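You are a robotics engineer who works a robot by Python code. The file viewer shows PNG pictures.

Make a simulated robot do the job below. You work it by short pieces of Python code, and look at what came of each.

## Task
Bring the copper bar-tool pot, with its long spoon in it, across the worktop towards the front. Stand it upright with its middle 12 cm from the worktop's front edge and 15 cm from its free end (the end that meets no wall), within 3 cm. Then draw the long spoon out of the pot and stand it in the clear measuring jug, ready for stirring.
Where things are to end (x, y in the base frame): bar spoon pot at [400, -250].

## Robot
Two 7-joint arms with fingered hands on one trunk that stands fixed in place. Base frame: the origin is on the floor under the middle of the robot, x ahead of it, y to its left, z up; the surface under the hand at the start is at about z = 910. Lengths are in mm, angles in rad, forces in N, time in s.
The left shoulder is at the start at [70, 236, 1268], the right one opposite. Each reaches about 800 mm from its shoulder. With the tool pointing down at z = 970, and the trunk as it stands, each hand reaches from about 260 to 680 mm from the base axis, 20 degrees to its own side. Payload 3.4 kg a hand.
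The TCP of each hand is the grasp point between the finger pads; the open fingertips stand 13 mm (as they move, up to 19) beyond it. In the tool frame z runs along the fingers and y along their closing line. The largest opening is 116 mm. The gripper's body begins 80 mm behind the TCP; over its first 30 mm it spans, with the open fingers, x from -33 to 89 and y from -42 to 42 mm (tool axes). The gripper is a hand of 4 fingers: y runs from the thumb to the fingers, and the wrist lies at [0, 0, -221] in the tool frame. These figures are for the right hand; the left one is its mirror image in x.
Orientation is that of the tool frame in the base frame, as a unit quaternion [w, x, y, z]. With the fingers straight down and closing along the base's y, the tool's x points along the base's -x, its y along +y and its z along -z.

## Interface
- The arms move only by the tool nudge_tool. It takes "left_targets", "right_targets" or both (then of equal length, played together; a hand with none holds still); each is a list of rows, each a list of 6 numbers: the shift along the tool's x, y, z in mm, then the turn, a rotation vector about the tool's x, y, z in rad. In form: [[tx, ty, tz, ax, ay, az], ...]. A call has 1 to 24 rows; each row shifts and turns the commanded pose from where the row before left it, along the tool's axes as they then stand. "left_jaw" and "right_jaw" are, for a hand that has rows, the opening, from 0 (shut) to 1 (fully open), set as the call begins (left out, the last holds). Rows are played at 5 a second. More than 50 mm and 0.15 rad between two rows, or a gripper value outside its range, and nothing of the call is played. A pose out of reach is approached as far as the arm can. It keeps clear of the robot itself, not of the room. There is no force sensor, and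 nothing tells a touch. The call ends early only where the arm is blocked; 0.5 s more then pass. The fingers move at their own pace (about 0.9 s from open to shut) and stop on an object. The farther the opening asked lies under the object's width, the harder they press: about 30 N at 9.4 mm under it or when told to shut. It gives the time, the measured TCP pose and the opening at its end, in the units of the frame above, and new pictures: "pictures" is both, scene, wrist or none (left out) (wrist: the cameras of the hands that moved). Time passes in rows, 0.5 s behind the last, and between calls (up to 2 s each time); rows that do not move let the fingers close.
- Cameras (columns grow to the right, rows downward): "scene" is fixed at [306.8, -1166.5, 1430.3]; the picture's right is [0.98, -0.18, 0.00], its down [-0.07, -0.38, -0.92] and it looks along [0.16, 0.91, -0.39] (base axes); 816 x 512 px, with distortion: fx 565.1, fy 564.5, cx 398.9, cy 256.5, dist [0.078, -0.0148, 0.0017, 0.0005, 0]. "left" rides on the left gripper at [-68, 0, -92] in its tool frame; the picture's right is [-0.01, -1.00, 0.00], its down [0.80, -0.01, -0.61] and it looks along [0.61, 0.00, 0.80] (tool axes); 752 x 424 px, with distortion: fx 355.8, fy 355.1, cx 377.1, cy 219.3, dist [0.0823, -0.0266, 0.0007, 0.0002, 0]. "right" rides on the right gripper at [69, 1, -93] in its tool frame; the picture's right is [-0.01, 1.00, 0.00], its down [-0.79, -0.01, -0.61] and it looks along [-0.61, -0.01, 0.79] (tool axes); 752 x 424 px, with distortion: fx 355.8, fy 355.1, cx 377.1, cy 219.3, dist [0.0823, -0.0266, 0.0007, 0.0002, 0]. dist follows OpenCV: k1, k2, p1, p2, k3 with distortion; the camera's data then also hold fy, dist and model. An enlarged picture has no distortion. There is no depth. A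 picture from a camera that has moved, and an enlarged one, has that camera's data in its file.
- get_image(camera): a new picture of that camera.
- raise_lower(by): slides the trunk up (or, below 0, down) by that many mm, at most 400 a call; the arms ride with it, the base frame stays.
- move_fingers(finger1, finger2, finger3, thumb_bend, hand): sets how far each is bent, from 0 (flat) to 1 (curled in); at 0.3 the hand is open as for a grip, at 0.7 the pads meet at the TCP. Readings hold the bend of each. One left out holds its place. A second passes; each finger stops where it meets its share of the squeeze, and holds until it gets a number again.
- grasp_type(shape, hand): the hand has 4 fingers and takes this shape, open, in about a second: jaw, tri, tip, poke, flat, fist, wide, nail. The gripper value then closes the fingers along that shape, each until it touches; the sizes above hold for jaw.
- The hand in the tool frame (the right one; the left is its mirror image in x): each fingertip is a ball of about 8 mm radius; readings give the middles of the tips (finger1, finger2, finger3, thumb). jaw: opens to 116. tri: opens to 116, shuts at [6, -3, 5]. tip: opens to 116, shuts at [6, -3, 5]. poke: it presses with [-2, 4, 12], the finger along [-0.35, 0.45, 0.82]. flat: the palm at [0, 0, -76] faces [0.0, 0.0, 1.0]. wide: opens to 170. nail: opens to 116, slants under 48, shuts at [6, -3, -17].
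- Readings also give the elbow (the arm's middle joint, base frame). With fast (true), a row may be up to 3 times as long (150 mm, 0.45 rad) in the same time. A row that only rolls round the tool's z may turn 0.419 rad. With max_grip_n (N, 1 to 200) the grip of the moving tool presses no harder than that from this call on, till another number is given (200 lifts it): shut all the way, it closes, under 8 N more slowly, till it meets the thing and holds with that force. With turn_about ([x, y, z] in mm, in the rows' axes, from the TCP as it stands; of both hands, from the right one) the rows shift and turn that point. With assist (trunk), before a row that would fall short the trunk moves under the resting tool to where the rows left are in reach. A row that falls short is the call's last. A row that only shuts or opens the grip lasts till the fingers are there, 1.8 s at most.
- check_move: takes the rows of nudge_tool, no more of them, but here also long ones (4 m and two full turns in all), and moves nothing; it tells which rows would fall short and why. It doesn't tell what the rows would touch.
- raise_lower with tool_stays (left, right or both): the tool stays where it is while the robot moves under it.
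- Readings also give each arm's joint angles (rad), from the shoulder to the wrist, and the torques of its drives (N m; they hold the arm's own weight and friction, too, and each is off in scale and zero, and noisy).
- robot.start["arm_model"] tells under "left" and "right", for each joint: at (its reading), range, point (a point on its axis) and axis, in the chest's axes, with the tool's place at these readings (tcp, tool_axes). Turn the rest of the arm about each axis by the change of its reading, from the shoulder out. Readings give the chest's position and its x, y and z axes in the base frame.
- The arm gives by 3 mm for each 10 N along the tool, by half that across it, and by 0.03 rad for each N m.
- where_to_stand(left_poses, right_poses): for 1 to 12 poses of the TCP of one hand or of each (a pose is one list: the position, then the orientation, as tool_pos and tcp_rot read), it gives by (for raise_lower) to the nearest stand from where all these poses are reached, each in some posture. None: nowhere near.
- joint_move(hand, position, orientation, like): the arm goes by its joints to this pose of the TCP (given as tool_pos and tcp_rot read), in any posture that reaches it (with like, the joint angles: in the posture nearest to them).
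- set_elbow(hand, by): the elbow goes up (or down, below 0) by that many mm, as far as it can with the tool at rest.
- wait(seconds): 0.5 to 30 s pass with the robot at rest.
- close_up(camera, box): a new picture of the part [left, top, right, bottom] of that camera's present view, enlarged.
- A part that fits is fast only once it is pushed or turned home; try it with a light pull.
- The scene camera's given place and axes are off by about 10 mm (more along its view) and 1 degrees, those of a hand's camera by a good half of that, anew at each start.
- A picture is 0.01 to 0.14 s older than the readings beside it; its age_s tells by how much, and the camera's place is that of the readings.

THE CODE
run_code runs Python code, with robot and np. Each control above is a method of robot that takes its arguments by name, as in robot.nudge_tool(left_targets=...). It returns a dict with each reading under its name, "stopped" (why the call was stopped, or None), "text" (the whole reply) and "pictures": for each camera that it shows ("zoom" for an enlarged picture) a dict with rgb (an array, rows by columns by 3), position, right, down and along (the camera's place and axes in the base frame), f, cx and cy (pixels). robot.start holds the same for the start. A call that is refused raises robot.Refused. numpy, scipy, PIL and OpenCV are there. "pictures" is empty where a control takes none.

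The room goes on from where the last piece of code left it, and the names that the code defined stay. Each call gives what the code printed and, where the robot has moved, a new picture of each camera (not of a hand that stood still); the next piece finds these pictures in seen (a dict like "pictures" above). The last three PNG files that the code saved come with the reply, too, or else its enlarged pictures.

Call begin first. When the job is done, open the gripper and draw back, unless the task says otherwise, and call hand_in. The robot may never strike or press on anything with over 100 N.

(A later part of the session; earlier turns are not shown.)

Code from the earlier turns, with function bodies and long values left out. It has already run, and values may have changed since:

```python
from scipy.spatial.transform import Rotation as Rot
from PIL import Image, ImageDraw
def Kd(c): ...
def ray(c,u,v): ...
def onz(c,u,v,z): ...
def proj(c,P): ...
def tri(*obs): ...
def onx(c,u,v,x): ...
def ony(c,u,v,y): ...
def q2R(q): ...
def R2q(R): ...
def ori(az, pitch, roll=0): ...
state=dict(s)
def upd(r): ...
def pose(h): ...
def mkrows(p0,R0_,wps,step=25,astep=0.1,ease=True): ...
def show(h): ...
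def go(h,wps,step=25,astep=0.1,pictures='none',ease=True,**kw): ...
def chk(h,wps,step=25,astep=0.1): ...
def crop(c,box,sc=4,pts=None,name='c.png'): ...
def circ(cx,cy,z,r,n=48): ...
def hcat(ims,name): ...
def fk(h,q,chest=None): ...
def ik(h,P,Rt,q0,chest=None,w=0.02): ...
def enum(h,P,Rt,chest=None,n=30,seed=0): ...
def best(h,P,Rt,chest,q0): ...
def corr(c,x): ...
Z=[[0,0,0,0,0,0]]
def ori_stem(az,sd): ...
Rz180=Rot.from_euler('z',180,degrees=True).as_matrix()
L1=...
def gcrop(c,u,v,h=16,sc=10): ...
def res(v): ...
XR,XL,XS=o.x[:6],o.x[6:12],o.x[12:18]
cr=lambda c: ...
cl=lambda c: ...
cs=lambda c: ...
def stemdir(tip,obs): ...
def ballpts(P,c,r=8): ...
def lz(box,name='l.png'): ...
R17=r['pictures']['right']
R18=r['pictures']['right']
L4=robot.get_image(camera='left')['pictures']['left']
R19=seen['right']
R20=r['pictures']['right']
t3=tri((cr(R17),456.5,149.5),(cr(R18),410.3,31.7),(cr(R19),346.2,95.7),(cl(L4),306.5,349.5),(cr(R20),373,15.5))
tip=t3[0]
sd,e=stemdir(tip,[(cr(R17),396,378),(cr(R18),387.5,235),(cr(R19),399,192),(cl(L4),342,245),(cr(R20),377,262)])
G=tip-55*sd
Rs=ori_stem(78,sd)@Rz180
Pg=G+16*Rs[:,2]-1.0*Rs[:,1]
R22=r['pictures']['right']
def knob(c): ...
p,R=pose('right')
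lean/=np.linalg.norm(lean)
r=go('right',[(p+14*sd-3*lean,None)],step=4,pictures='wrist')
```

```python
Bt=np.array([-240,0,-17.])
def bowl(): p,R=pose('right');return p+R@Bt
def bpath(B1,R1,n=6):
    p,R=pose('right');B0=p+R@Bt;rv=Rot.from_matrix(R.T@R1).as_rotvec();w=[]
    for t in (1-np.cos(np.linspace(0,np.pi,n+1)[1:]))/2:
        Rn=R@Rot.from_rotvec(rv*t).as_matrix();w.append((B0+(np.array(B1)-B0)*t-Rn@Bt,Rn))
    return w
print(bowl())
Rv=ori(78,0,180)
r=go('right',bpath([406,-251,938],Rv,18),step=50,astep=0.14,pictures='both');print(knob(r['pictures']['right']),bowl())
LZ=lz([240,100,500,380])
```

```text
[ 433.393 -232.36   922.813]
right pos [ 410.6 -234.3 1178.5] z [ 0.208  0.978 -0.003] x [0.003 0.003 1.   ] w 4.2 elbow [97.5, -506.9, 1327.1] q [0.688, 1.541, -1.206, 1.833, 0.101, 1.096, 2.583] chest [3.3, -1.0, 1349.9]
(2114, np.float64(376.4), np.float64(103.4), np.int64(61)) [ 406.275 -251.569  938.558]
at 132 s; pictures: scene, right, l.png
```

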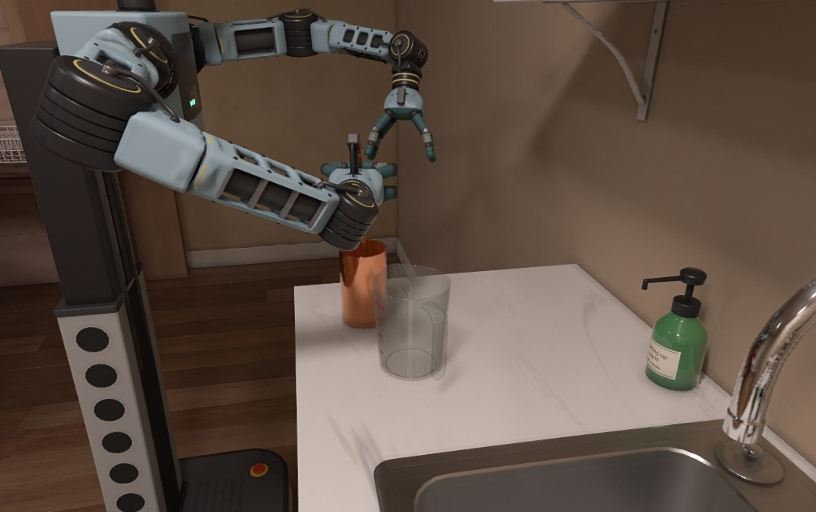

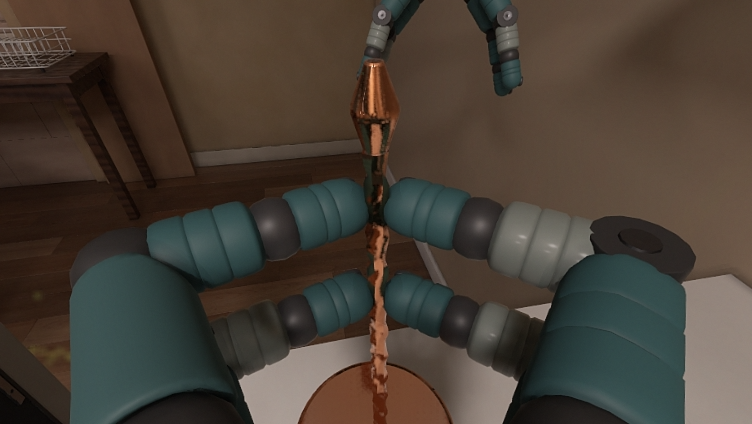

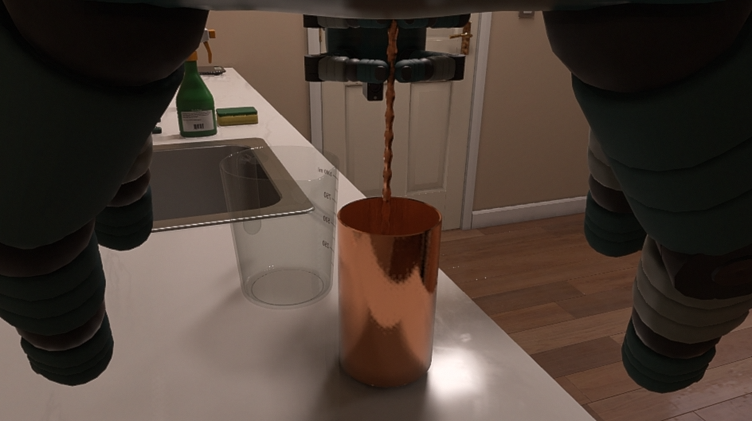

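```python
p,R=pose('right')
chk('right',[(p+[0,0,150],Rv),([462,-389,p[2]+150],ori(70,0,180))])
r=go('right',[(p+[0,0,150],Rv)],step=11,pictures='both');print(knob(r['pictures']['right']),bowl())
S20=r['pictures']['scene']
LZ=lz([290,190,450,370])
ZS=robot.close_up(camera='scene',box=[300,140,460,300])['pictures']['zoom'];Image.fromarray(ZS['rgb']).save('s.png')
```

```text
every row is in reach
right fingertips at the last pose, as now bent (base frame): [[462.0, -410.0, 1348.0], [462.0, -410.0, 1310.0], [445.0, -403.0, 1310.0], [444.0, -403.0, 1347.0]]
right pos [ 409.3 -235.  1329.5] z [0.213 0.977 0.002] x [-0.004 -0.002  1.   ] w 4.2 elbow [60.9, -511.2, 1368.3] q [0.873, 1.738, -0.986, 2.002, 0.134, 1.072, 2.972] chest [2.6, -1.0, 1343.7]
(2252, np.float64(375.9), np.float64(101.9), np.int64(59)) [ 406.688 -251.236 1089.461]
at 136 s; pictures: scene, right, l.png, s.png
```

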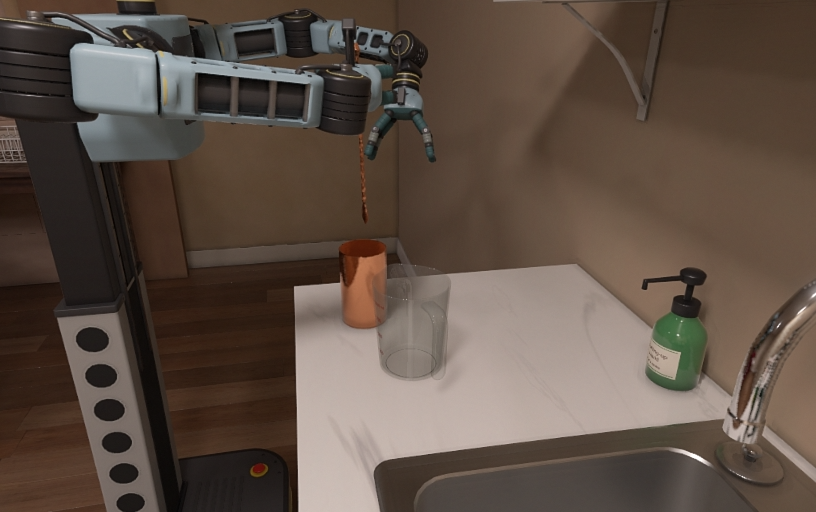

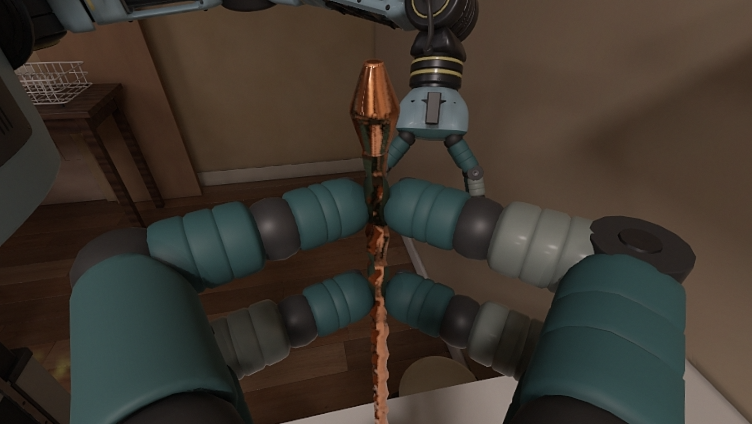

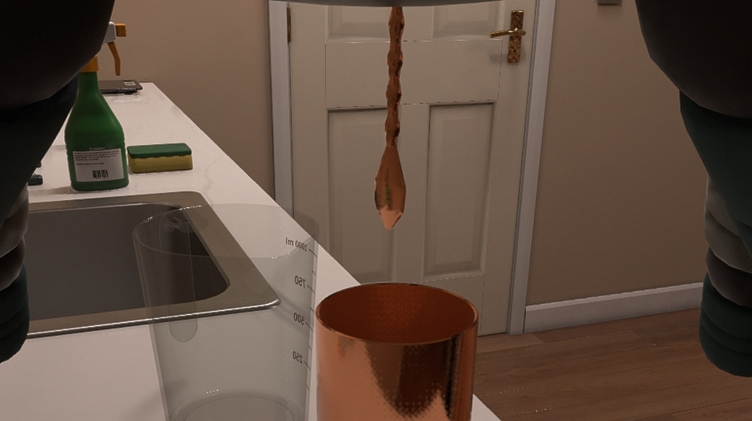

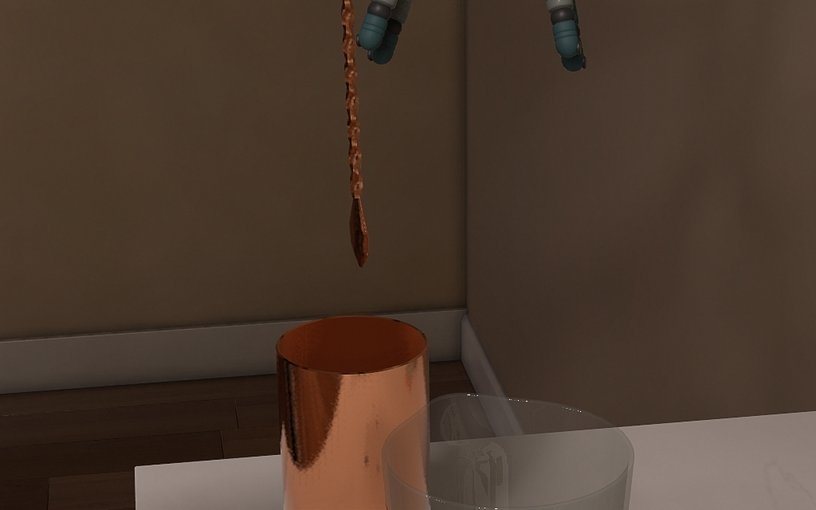

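```python
H,W=LZ['rgb'].shape[:2]
# zoom pictures may have their own axes: apply the mount correction through the full camera
def corrz(z,full,x):
    B=np.stack([full['right'],full['down'],full['along']],1);c2=corr(full,x);B2=np.stack([c2['right'],c2['down'],c2['along']],1);M=B2@B.T;d=dict(z)
    for k in('right','down','along'): d[k]=M@np.array(z[k])
    d['position']=np.array(z['position'])+c2['position']-np.array(full['position']);return d
be=tri((corrz(LZ,L4,XL),W-1-389,H-1-229),(corrz(ZS,S20,XS),362,267));p,R=pose('right');print(be,R.T@(be[0]-p))
JUG=np.array([458,-406.])
Rj=ori(72,0,180)
r=go('right',[(np.r_[JUG,1090]-Rj@Bt,Rj)],step=12,pictures='wrist');print(knob(r['pictures']['right']),bowl())
r=go('right',[(np.r_[JUG,1062]-Rj@Bt,Rj)],step=10,pictures='both');print(knob(r['pictures']['right']),bowl())
LZ=lz([330,160,510,360])
ZS=robot.close_up(camera='scene',box=[330,200,500,390])['pictures']['zoom'];Image.fromarray(ZS['rgb']).save('s.png')
```

```text
(array([ 411.714, -246.047, 1094.614]), [0.3, 0.3]) [-234.877    3.826  -10.848]
right pos [ 463.4 -389.2 1328.3] z [ 0.302  0.953 -0.002] x [0.    0.002 1.   ] w 4.2 elbow [100.8, -507.8, 1362.2] q [0.639, 1.539, -0.75, 1.347, 0.012, 1.466, 3.023] chest [2.9, -3.3, 1373.9]
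(2323, np.float64(375.1), np.float64(103.0), np.int64(60)) [ 458.185 -405.878 1088.334]
right pos [ 462.4 -390.2 1300.6] z [0.313 0.95  0.001] x [ 0.001 -0.001  1.   ] w 4.2 elbow [106.3, -509.6, 1359.0] q [0.595, 1.525, -0.78, 1.333, 0.028, 1.464, 2.951] chest [3.0, -3.4, 1373.9]
(2308, np.float64(375.1), np.float64(102.9), np.int64(60)) [ 456.881 -406.071 1060.586]
at 141 s; pictures: scene, right, l.png, s.png
```

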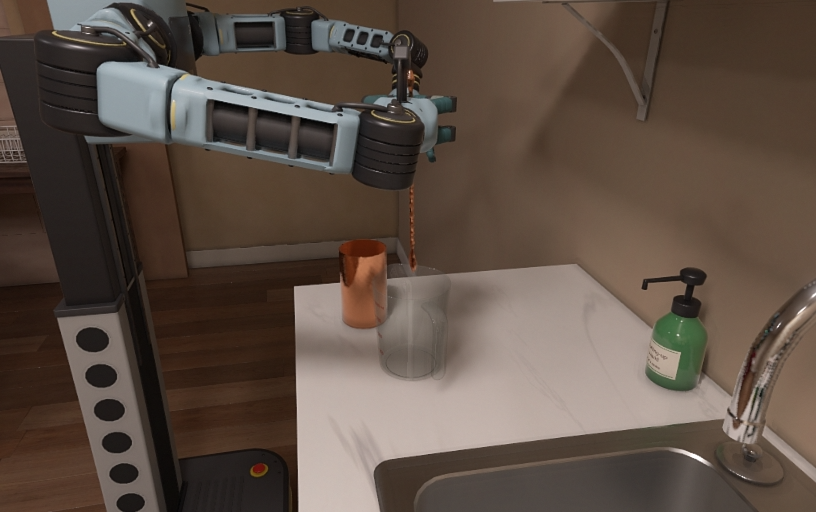

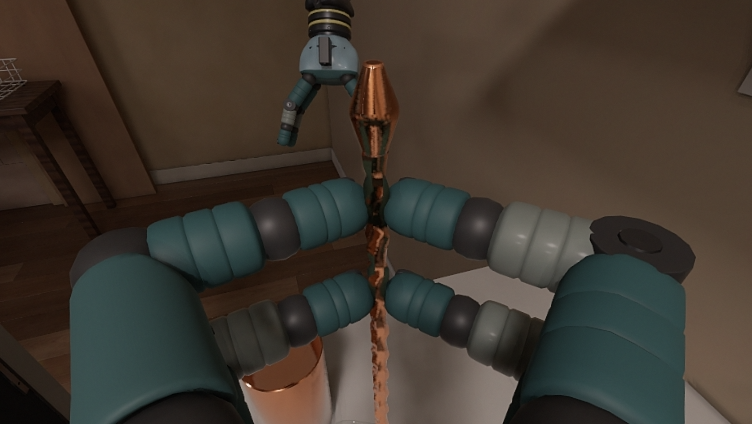

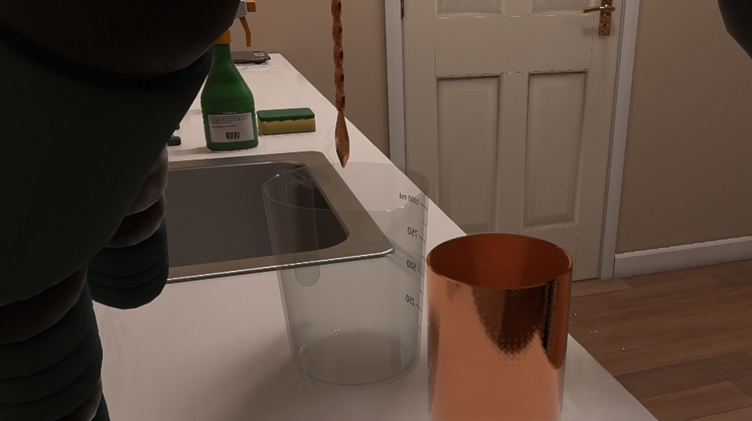

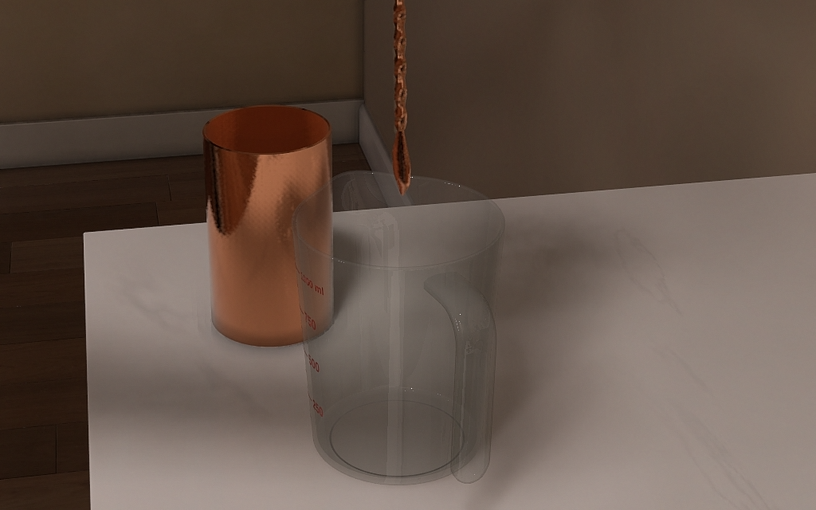

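```python
Bt=np.array([-236,3,-14.])
r=go('right',[(np.r_[JUG,932]-Rj@Bt,Rj)],step=11,pictures='both');print(knob(r['pictures']['right']),bowl())
S21=r['pictures']['scene'];R23=r['pictures']['right']
LZ=lz([350,140,510,300]);L5=robot.get_image(camera='left')['pictures']['left']
ZS=robot.close_up(camera='scene',box=[340,250,480,390])['pictures']['zoom'];Image.fromarray(ZS['rgb']).save('s.png')
```

```text
right pos [ 459.8 -391.4 1169.3] z [0.311 0.95  0.001] x [-0.001 -0.001  1.   ] w 4.2 elbow [134.4, -492.6, 1298.4] q [0.489, 1.29, -0.864, 1.084, -0.052, 1.552, 2.712] chest [3.0, -3.3, 1373.9]
(2338, np.float64(373.1), np.float64(102.7), np.int64(61)) [ 458.566 -405.443  933.287]
at 144 s; pictures: scene, right, l.png, s.png
```

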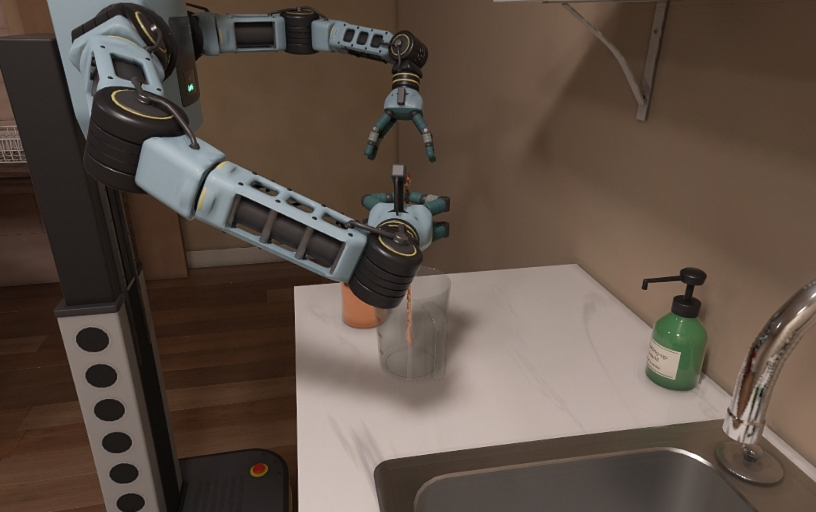

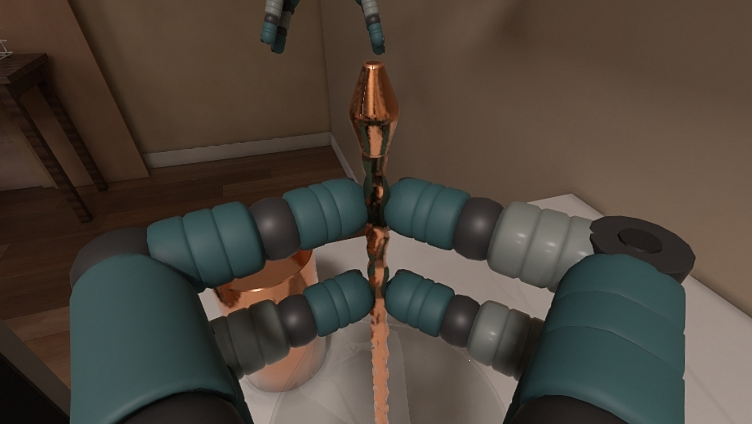

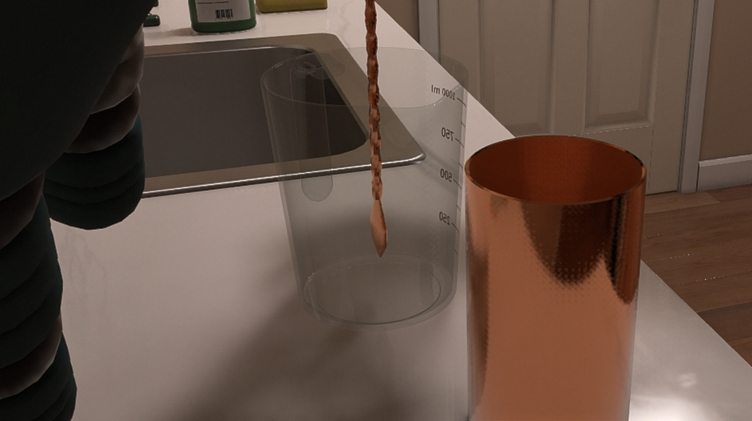

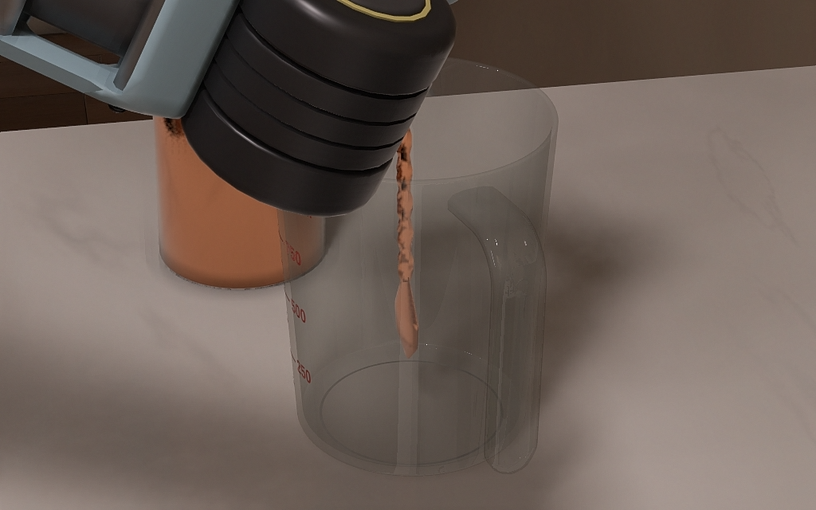

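```python
cL=corrz(LZ,L5,XL);cS=corrz(ZS,S21,XS)
be=tri((cL,W-1-381,H-1-257),(cS,411,357));jc=tri((cL,W-1-374,H-1-291),(cS,412,410));p,R=pose('right');print(be,jc,R.T@(be[0]-p))
print('ring radius',np.linalg.norm(onz(cS,322,410,jc[0][2])-onz(cS,502,410,jc[0][2]))/2)
print('rim',tri((cL,W-1-364,H-1-77),(cS,420,116)))
def leanR(az,ang):
    a=np.radians(az+90);l=np.array([np.cos(a),np.sin(a),0]);t=np.radians(ang)
    return ori_stem(az,l*np.sin(t)+np.array([0,0,np.cos(t)]))@Rz180,l
Rl,l=leanR(76,28)
Bg=np.r_[JUG,926]-28*l
w=bpath(Bg,Rl,16)
c=chk('right',[w[5],w[10],w[-1],(w[-1][0]-[0,0,12]-70*Rl[:,2],Rl)])
```

```text
(array([ 459.019, -401.798,  937.442]), [1.6, 1.6]) (array([ 461.51 , -404.943,  911.883]), [1.0, 1.0]) [-231.848    2.3    -10.391]
ring radius 39.535733808378424
rim (array([ 462.637, -403.205, 1054.311]), [1.0, 1.0])
every row is in reach
right fingertips at the last pose, as now bent (base frame): [[357.0, -457.0, 1142.0], [374.0, -461.0, 1109.0], [359.0, -458.0, 1100.0], [341.0, -453.0, 1132.0]]
at 144 s; pictures: scene
```

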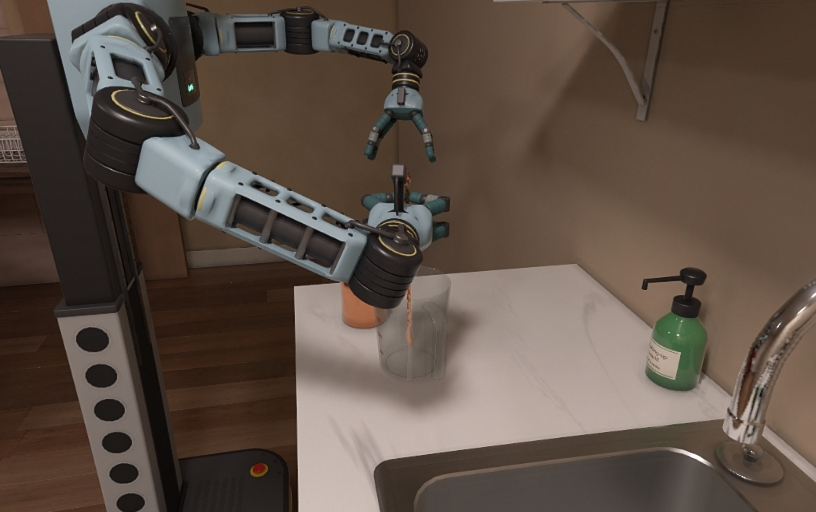

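```python
Bt=np.array([-233,2.5,-11.5]);JUG=np.array([461,-405.])
Rl,l=leanR(76,29)
Bg=np.r_[JUG,925]-29*l
r=go('right',bpath(Bg,Rl,20),step=50,astep=0.14,pictures='both');print(knob(r['pictures']['right']),bowl())
S22=r['pictures']['scene']
LZ=lz([350,150,510,330]);L5=robot.get_image(camera='left')['pictures']['left']
ZS=robot.close_up(camera='scene',box=[340,250,480,390])['pictures']['zoom'];Image.fromarray(ZS['rgb']).save('s.png')
```

```text
right pos [ 380.6 -374.2 1126.2] z [0.241 0.97  0.003] x [-0.47   0.114  0.875] w 4.4 elbow [101.5, -502.5, 1316.0] q [0.208, 1.424, -0.88, 1.272, 0.061, 1.567, 1.953] chest [2.7, -3.3, 1373.9]
(2405, np.float64(373.9), np.float64(107.0), np.int64(62)) [ 489.438 -412.521  923.436]
at 149 s; pictures: scene, right, l.png, s.png
```

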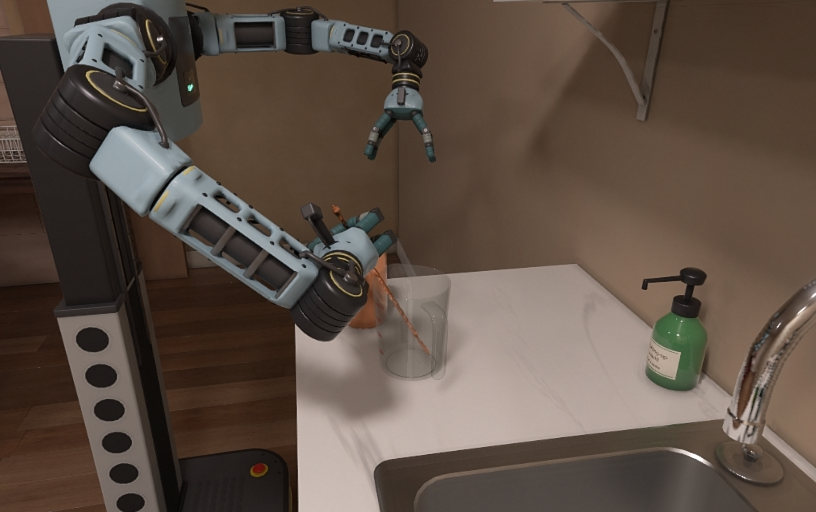

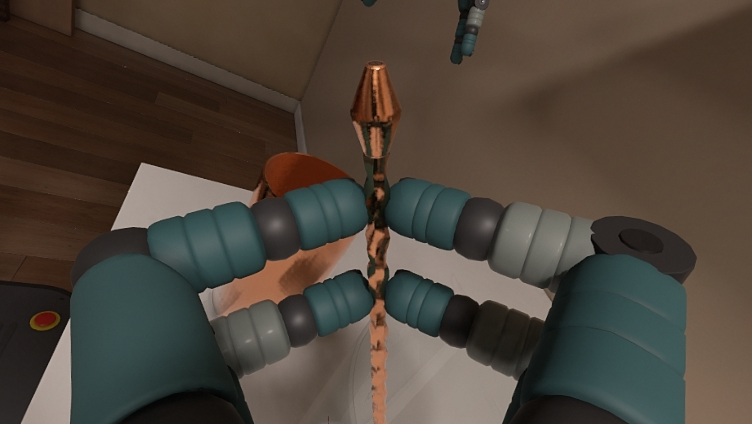

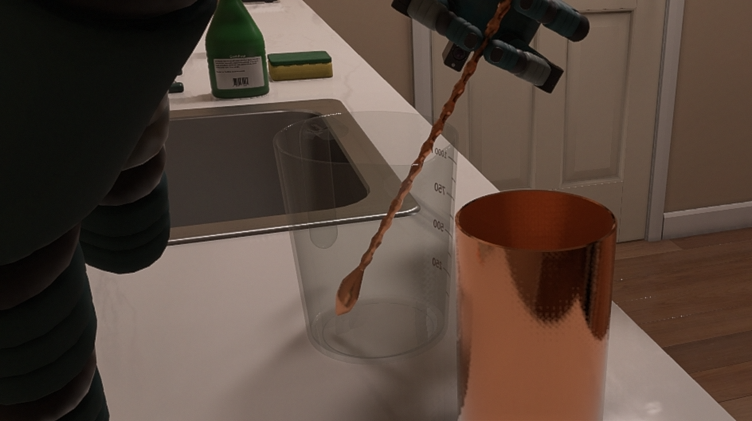

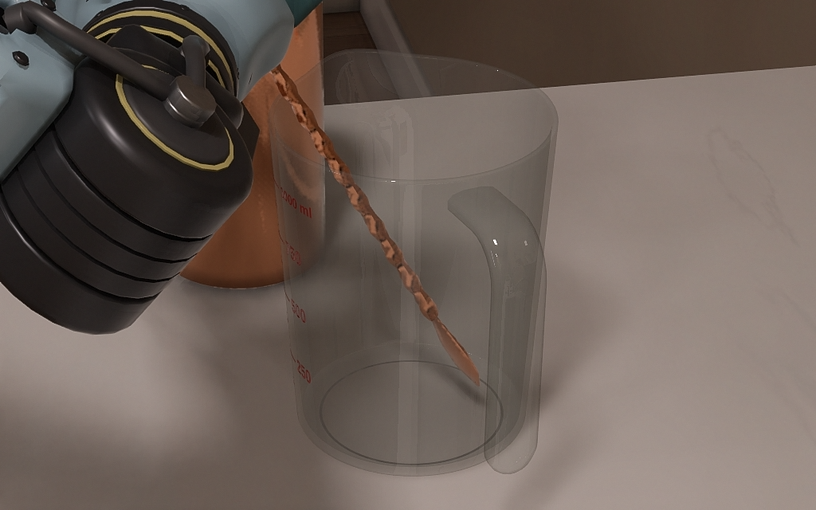

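```python
cL=corrz(LZ,L5,XL);cS=corrz(ZS,S22,XS)
be=tri((cL,W-1-337,H-1-315),(cS,479,385));p,R=pose('right');print(be,R.T@(be[0]-p))
Bt=(Bt+R.T@(be[0]-p))/2;print(Bt)
Rl,l=leanR(76,31)
Bg=np.r_[JUG,916]-34*l
r=go('right',bpath(Bg,Rl,8),step=50,astep=0.14,pictures='both');print(knob(r['pictures']['right']),bowl(),r['right_fingertips'],r['right_joint torques'])
S22=r['pictures']['scene']
LZ=lz([350,150,510,330]);L5=robot.get_image(camera='left')['pictures']['left']
ZS=robot.close_up(camera='scene',box=[340,250,480,390])['pictures']['zoom'];Image.fromarray(ZS['rgb']).save('s.png')
```

```text
(array([ 488.393, -410.072,  924.81 ]), [0.9, 0.9]) [-231.027    1.757   -9.371]
[-232.013    2.129  -10.436]
right pos [ 378.5 -372.4 1116. ] z [ 0.241  0.971 -0.005] x [-0.502  0.129  0.855] w 4.4 elbow [99.5, -503.2, 1307.8] q [0.202, 1.398, -0.883, 1.25, 0.042, 1.567, 1.904] chest [2.7, -3.3, 1373.9]
(2885, np.float64(367.5), np.float64(116.2), np.int64(61)) [ 494.329 -412.863  918.794] [[19.0, 8.5, -18.1], [-20.1, 9.0, -17.9], [-18.9, -8.7, -18.0], [17.3, -9.1, -17.9]] [4.51, 10.66, 3.94, -0.31, 0.71, 0.66, -0.07]
at 151 s; pictures: scene, right, l.png, s.png
```

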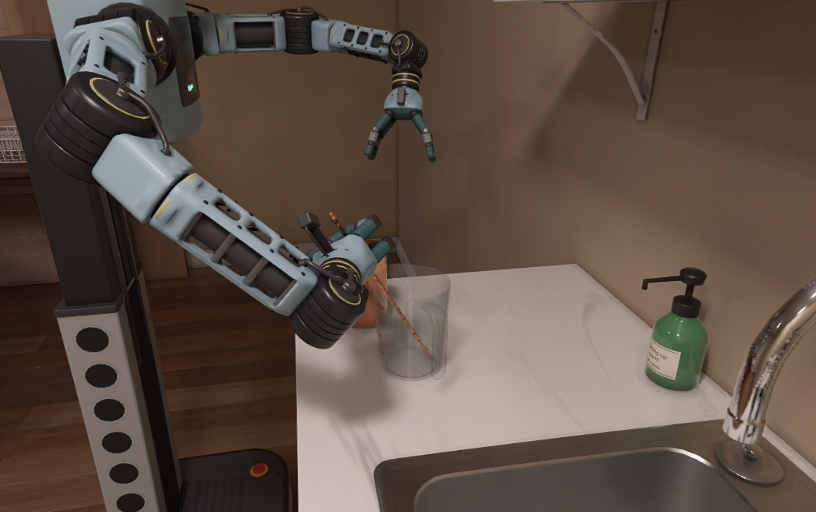

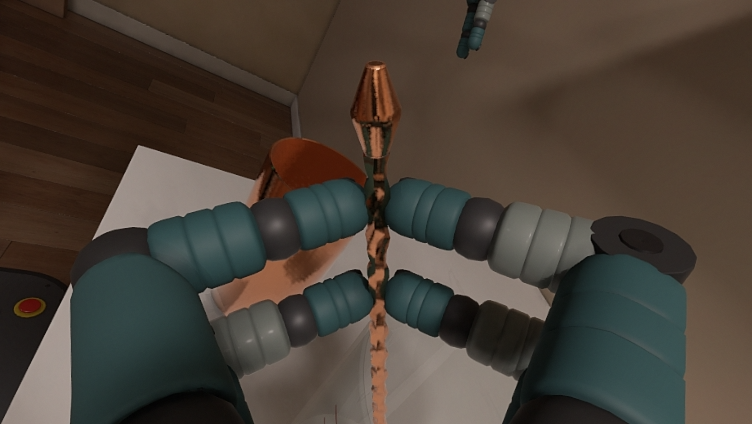

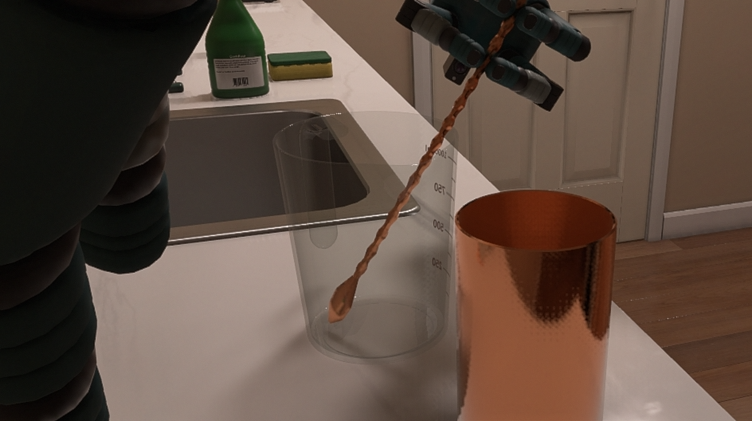

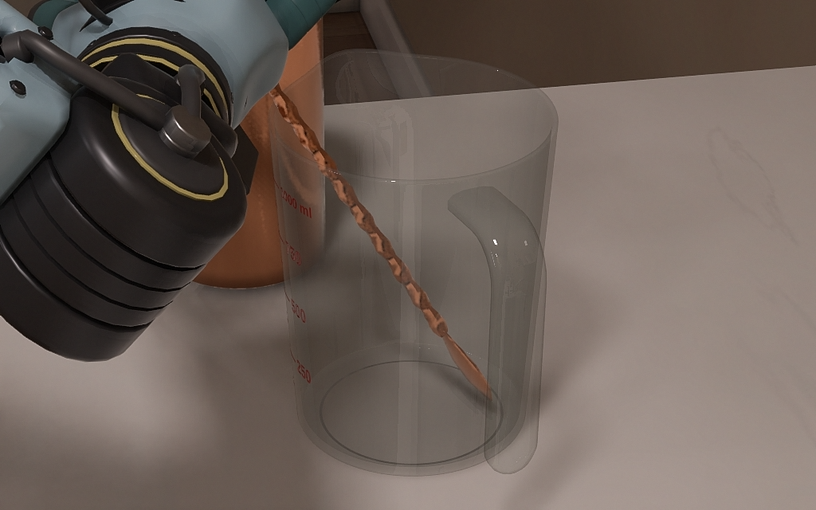

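```python
p,R=pose('right')
r=go('right',[(p+[0,0,-4],None)],step=2,ease=False,pictures='wrist');print(bowl())
Image.fromarray(r['pictures']['right']['rgb']).save('a.png')
r=upd(robot.nudge_tool(right_targets=Z*4,right_jaw=0.10));print(r['right_grip_width'])
r=upd(robot.nudge_tool(right_targets=Z*4,right_jaw=0.2));print(r['right_grip_width'])
r=upd(robot.nudge_tool(right_targets=Z*4,right_jaw=0.36,pictures='both'));print(r['right_grip_width'])
LZ=lz([330,150,510,350])
ZS=robot.close_up(camera='scene',box=[310,190,490,390])['pictures']['zoom'];Image.fromarray(ZS['rgb']).save('s.png')
```

```text
right pos [ 377.7 -373.1 1112.1] z [ 0.241  0.971 -0.005] x [-0.502  0.129  0.855] w 4.4 elbow [102.4, -500.9, 1309.2] q [0.204, 1.386, -0.883, 1.236, 0.033, 1.571, 1.901] chest [2.5, -3.2, 1374.0]
[ 493.529 -413.563  914.894]
11.8
23.5
42.6
at 155 s; pictures: scene, right, a.png, l.png, s.png
```

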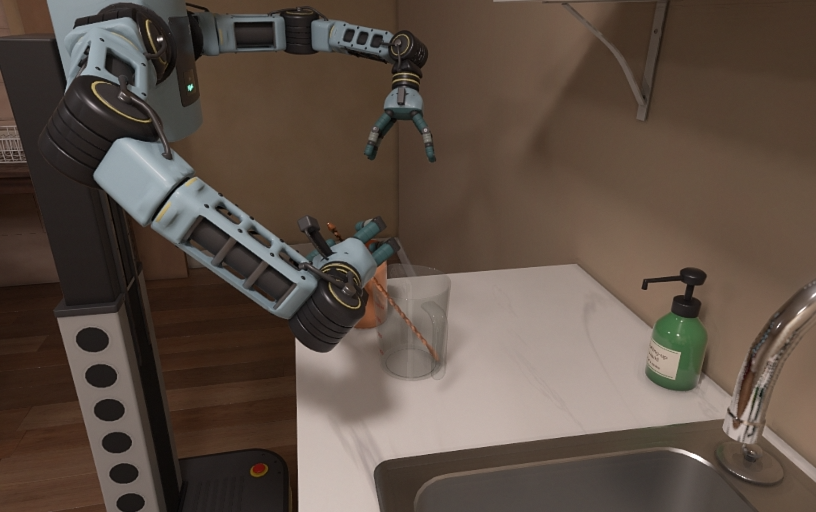

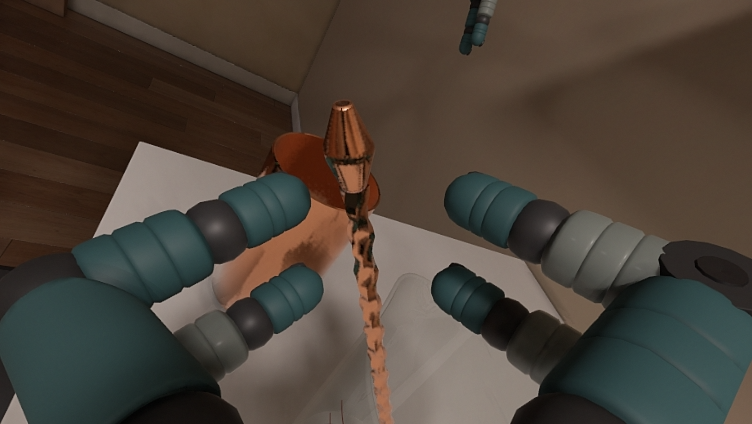

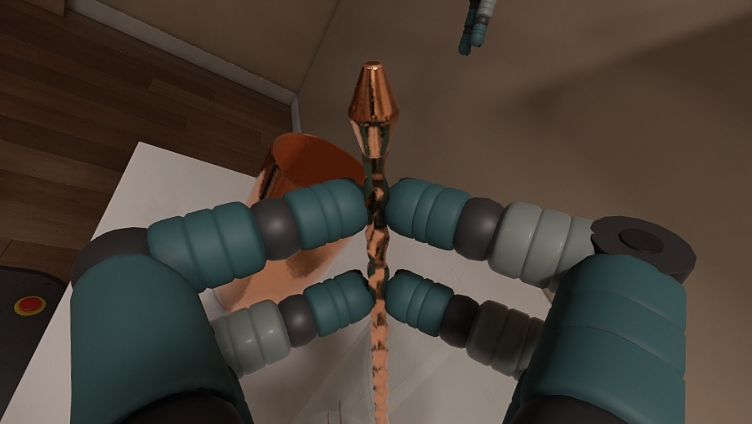

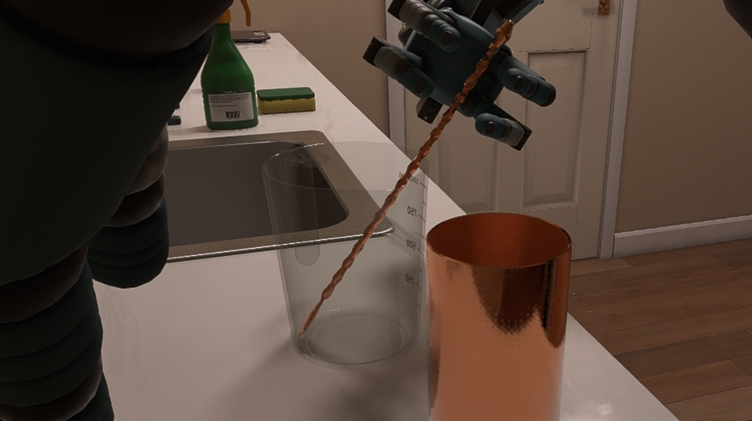

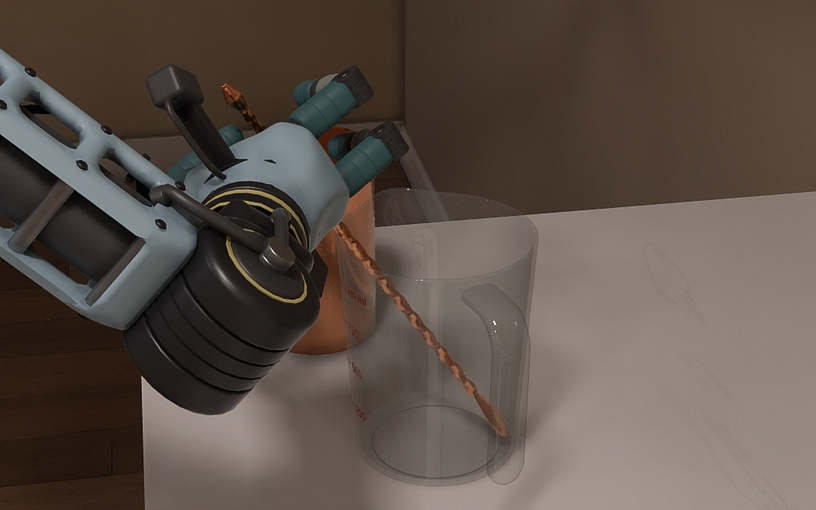

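```python
p,R=pose('right')
r=go('right',[(p-65*R[:,2]-3*R[:,1],None)],step=10)
p,R=pose('right')
w=[([290,-500,1160],ori(55,5,165)),([250,-520,1220],ori(45,10,180))]
c=chk('right',w)
if 'every row' in c['text']:
    r=go('right',w,step=22)
    upd(robot.grasp_type(shape='jaw',hand='right'))
upd(robot.wait(seconds=3))
S30=robot.get_image(camera='scene')['pictures']['scene'];R30=robot.get_image(camera='right')['pictures']['right'];L30=robot.get_image(camera='left')['pictures']['left']
ZS=robot.close_up(camera='scene',box=[280,190,500,400])['pictures']['zoom'];Image.fromarray(ZS['rgb']).save('s.png')
LZ=lz([190,60,520,350])
```

```text
right pos [ 360.  -436.  1110.6] z [ 0.241  0.971 -0.005] x [-0.502  0.129  0.855] w 42.6 elbow [108.5, -494.2, 1288.6] q [0.253, 1.309, -0.876, 0.92, -0.024, 1.819, 1.932] chest [2.5, -3.4, 1373.9]
every row is in reach
right fingertips at the last pose, as now bent (base frame): [[262.0, -547.0, 1240.0], [256.0, -551.0, 1203.0], [219.0, -514.0, 1203.0], [223.0, -509.0, 1240.0]]
right pos [ 248.4 -520.4 1220.9] z [ 0.698  0.695 -0.173] x [0.126 0.119 0.985] w 42.6 elbow [91.6, -479.8, 1498.2] q [-0.136, 2.154, -1.456, 1.56, 0.876, 1.813, 1.991] chest [2.8, -1.4, 1372.1]
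at 164 s; pictures: scene, right, s.png, l.png
```

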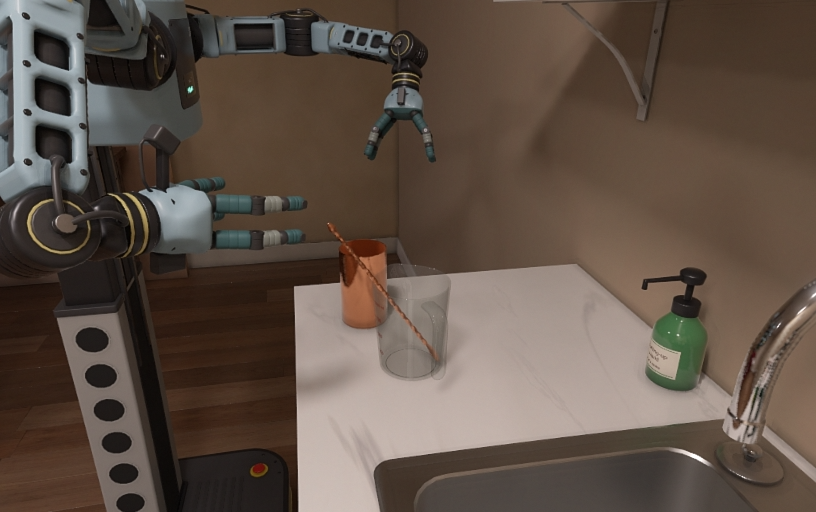

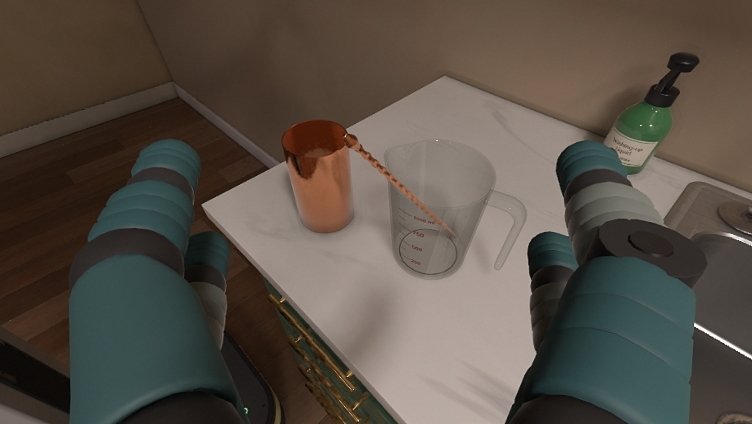

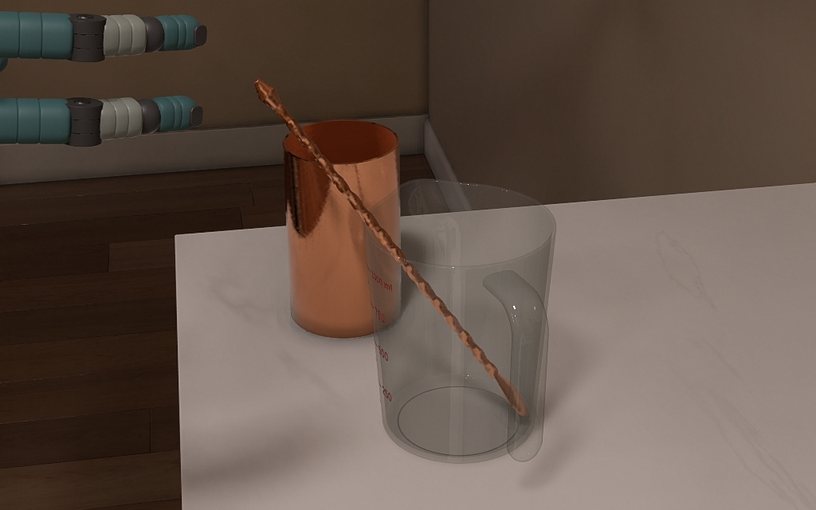

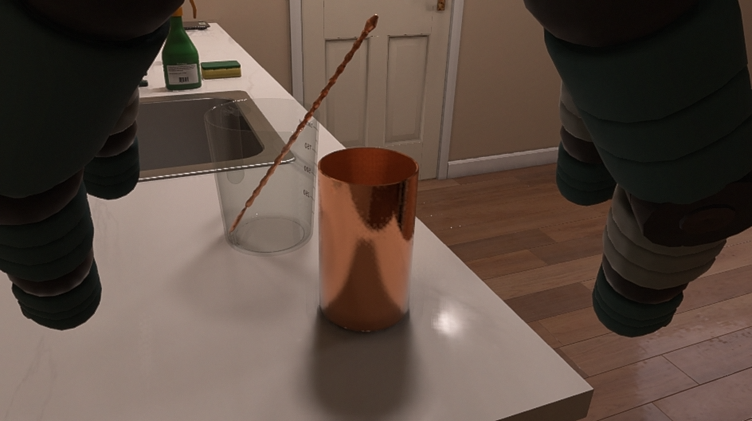

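```python
pc=tri((cr(R30),314.5,138),(cs(S30),362.5,246),(corrz(LZ,L30,XL),W-1-368,H-1-165));print('pot rim centre',pc)
fc=tri((cr(R30),202,204),(cl(L1),201.8,79.7),(cs(S30),294.3,286));print('corner',fc,'from front',pc[0][0]-fc[0][0],'from end',fc[0][1]-pc[0][1])
w=[([450,180,1260],ori(-130,75,180))]
c=chk('left',w)
if 'every row' in c['text']: go('left',w,step=30)
upd(robot.wait(seconds=4))
ZS2=robot.close_up(camera='scene',box=[280,190,500,400])['pictures']['zoom'];Image.fromarray(ZS2['rgb']).save('s.png')
print(state['right_grip_width'],state['left_grip_width'])
```

```text
pot rim centre (array([ 405.811, -248.585, 1051.651]), [2.9, 3.1, 1.8])
corner (array([280.649, -94.009, 912.755]), [2.9, 1.2, 1.9]) from front 125.16218974816337 from end 154.5759090979882
every row is in reach
left fingertips at the last pose, as now bent (base frame): [[410.0, 236.0, 1250.0], [386.0, 208.0, 1260.0], [487.0, 123.0, 1260.0], [511.0, 151.0, 1250.0]]
left pos [ 449.7  179.7 1261.3] z [-0.166 -0.202 -0.965] x [-0.618 -0.742  0.261] w 115.9 elbow [259.8, 427.6, 1419.2] q [1.881, 0.866, -1.627, 1.677, -1.087, 1.686, 0.164] chest [2.2, -0.6, 1362.1]
116.0 115.9
at 171 s; pictures: scene, left, s.png
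```

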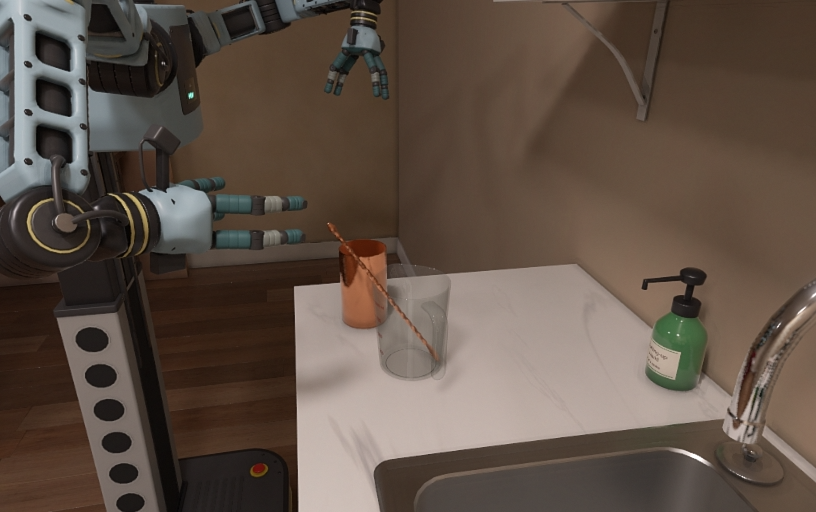

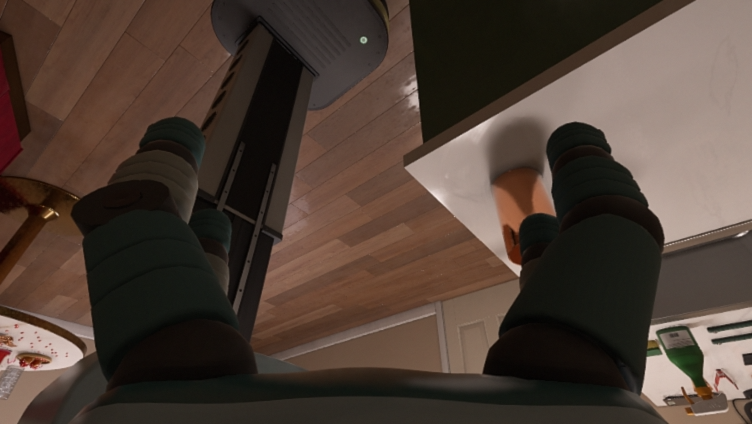

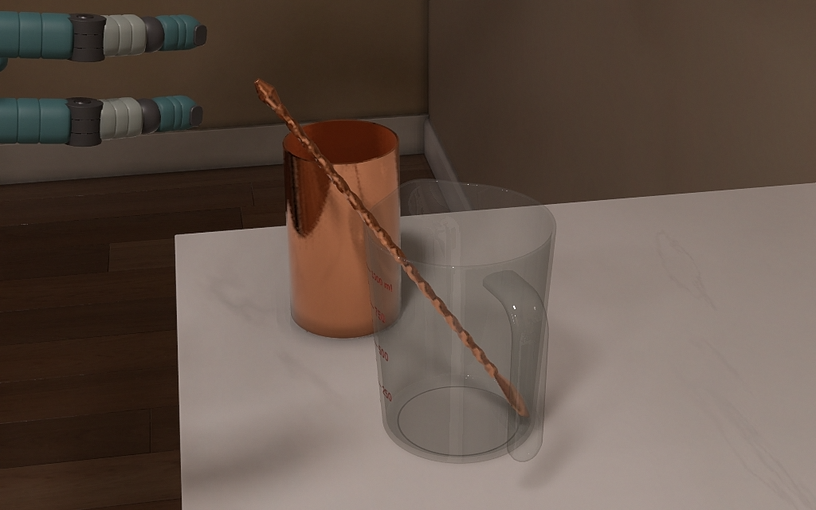

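Request:
hand_in()

```text
Handed in.
```

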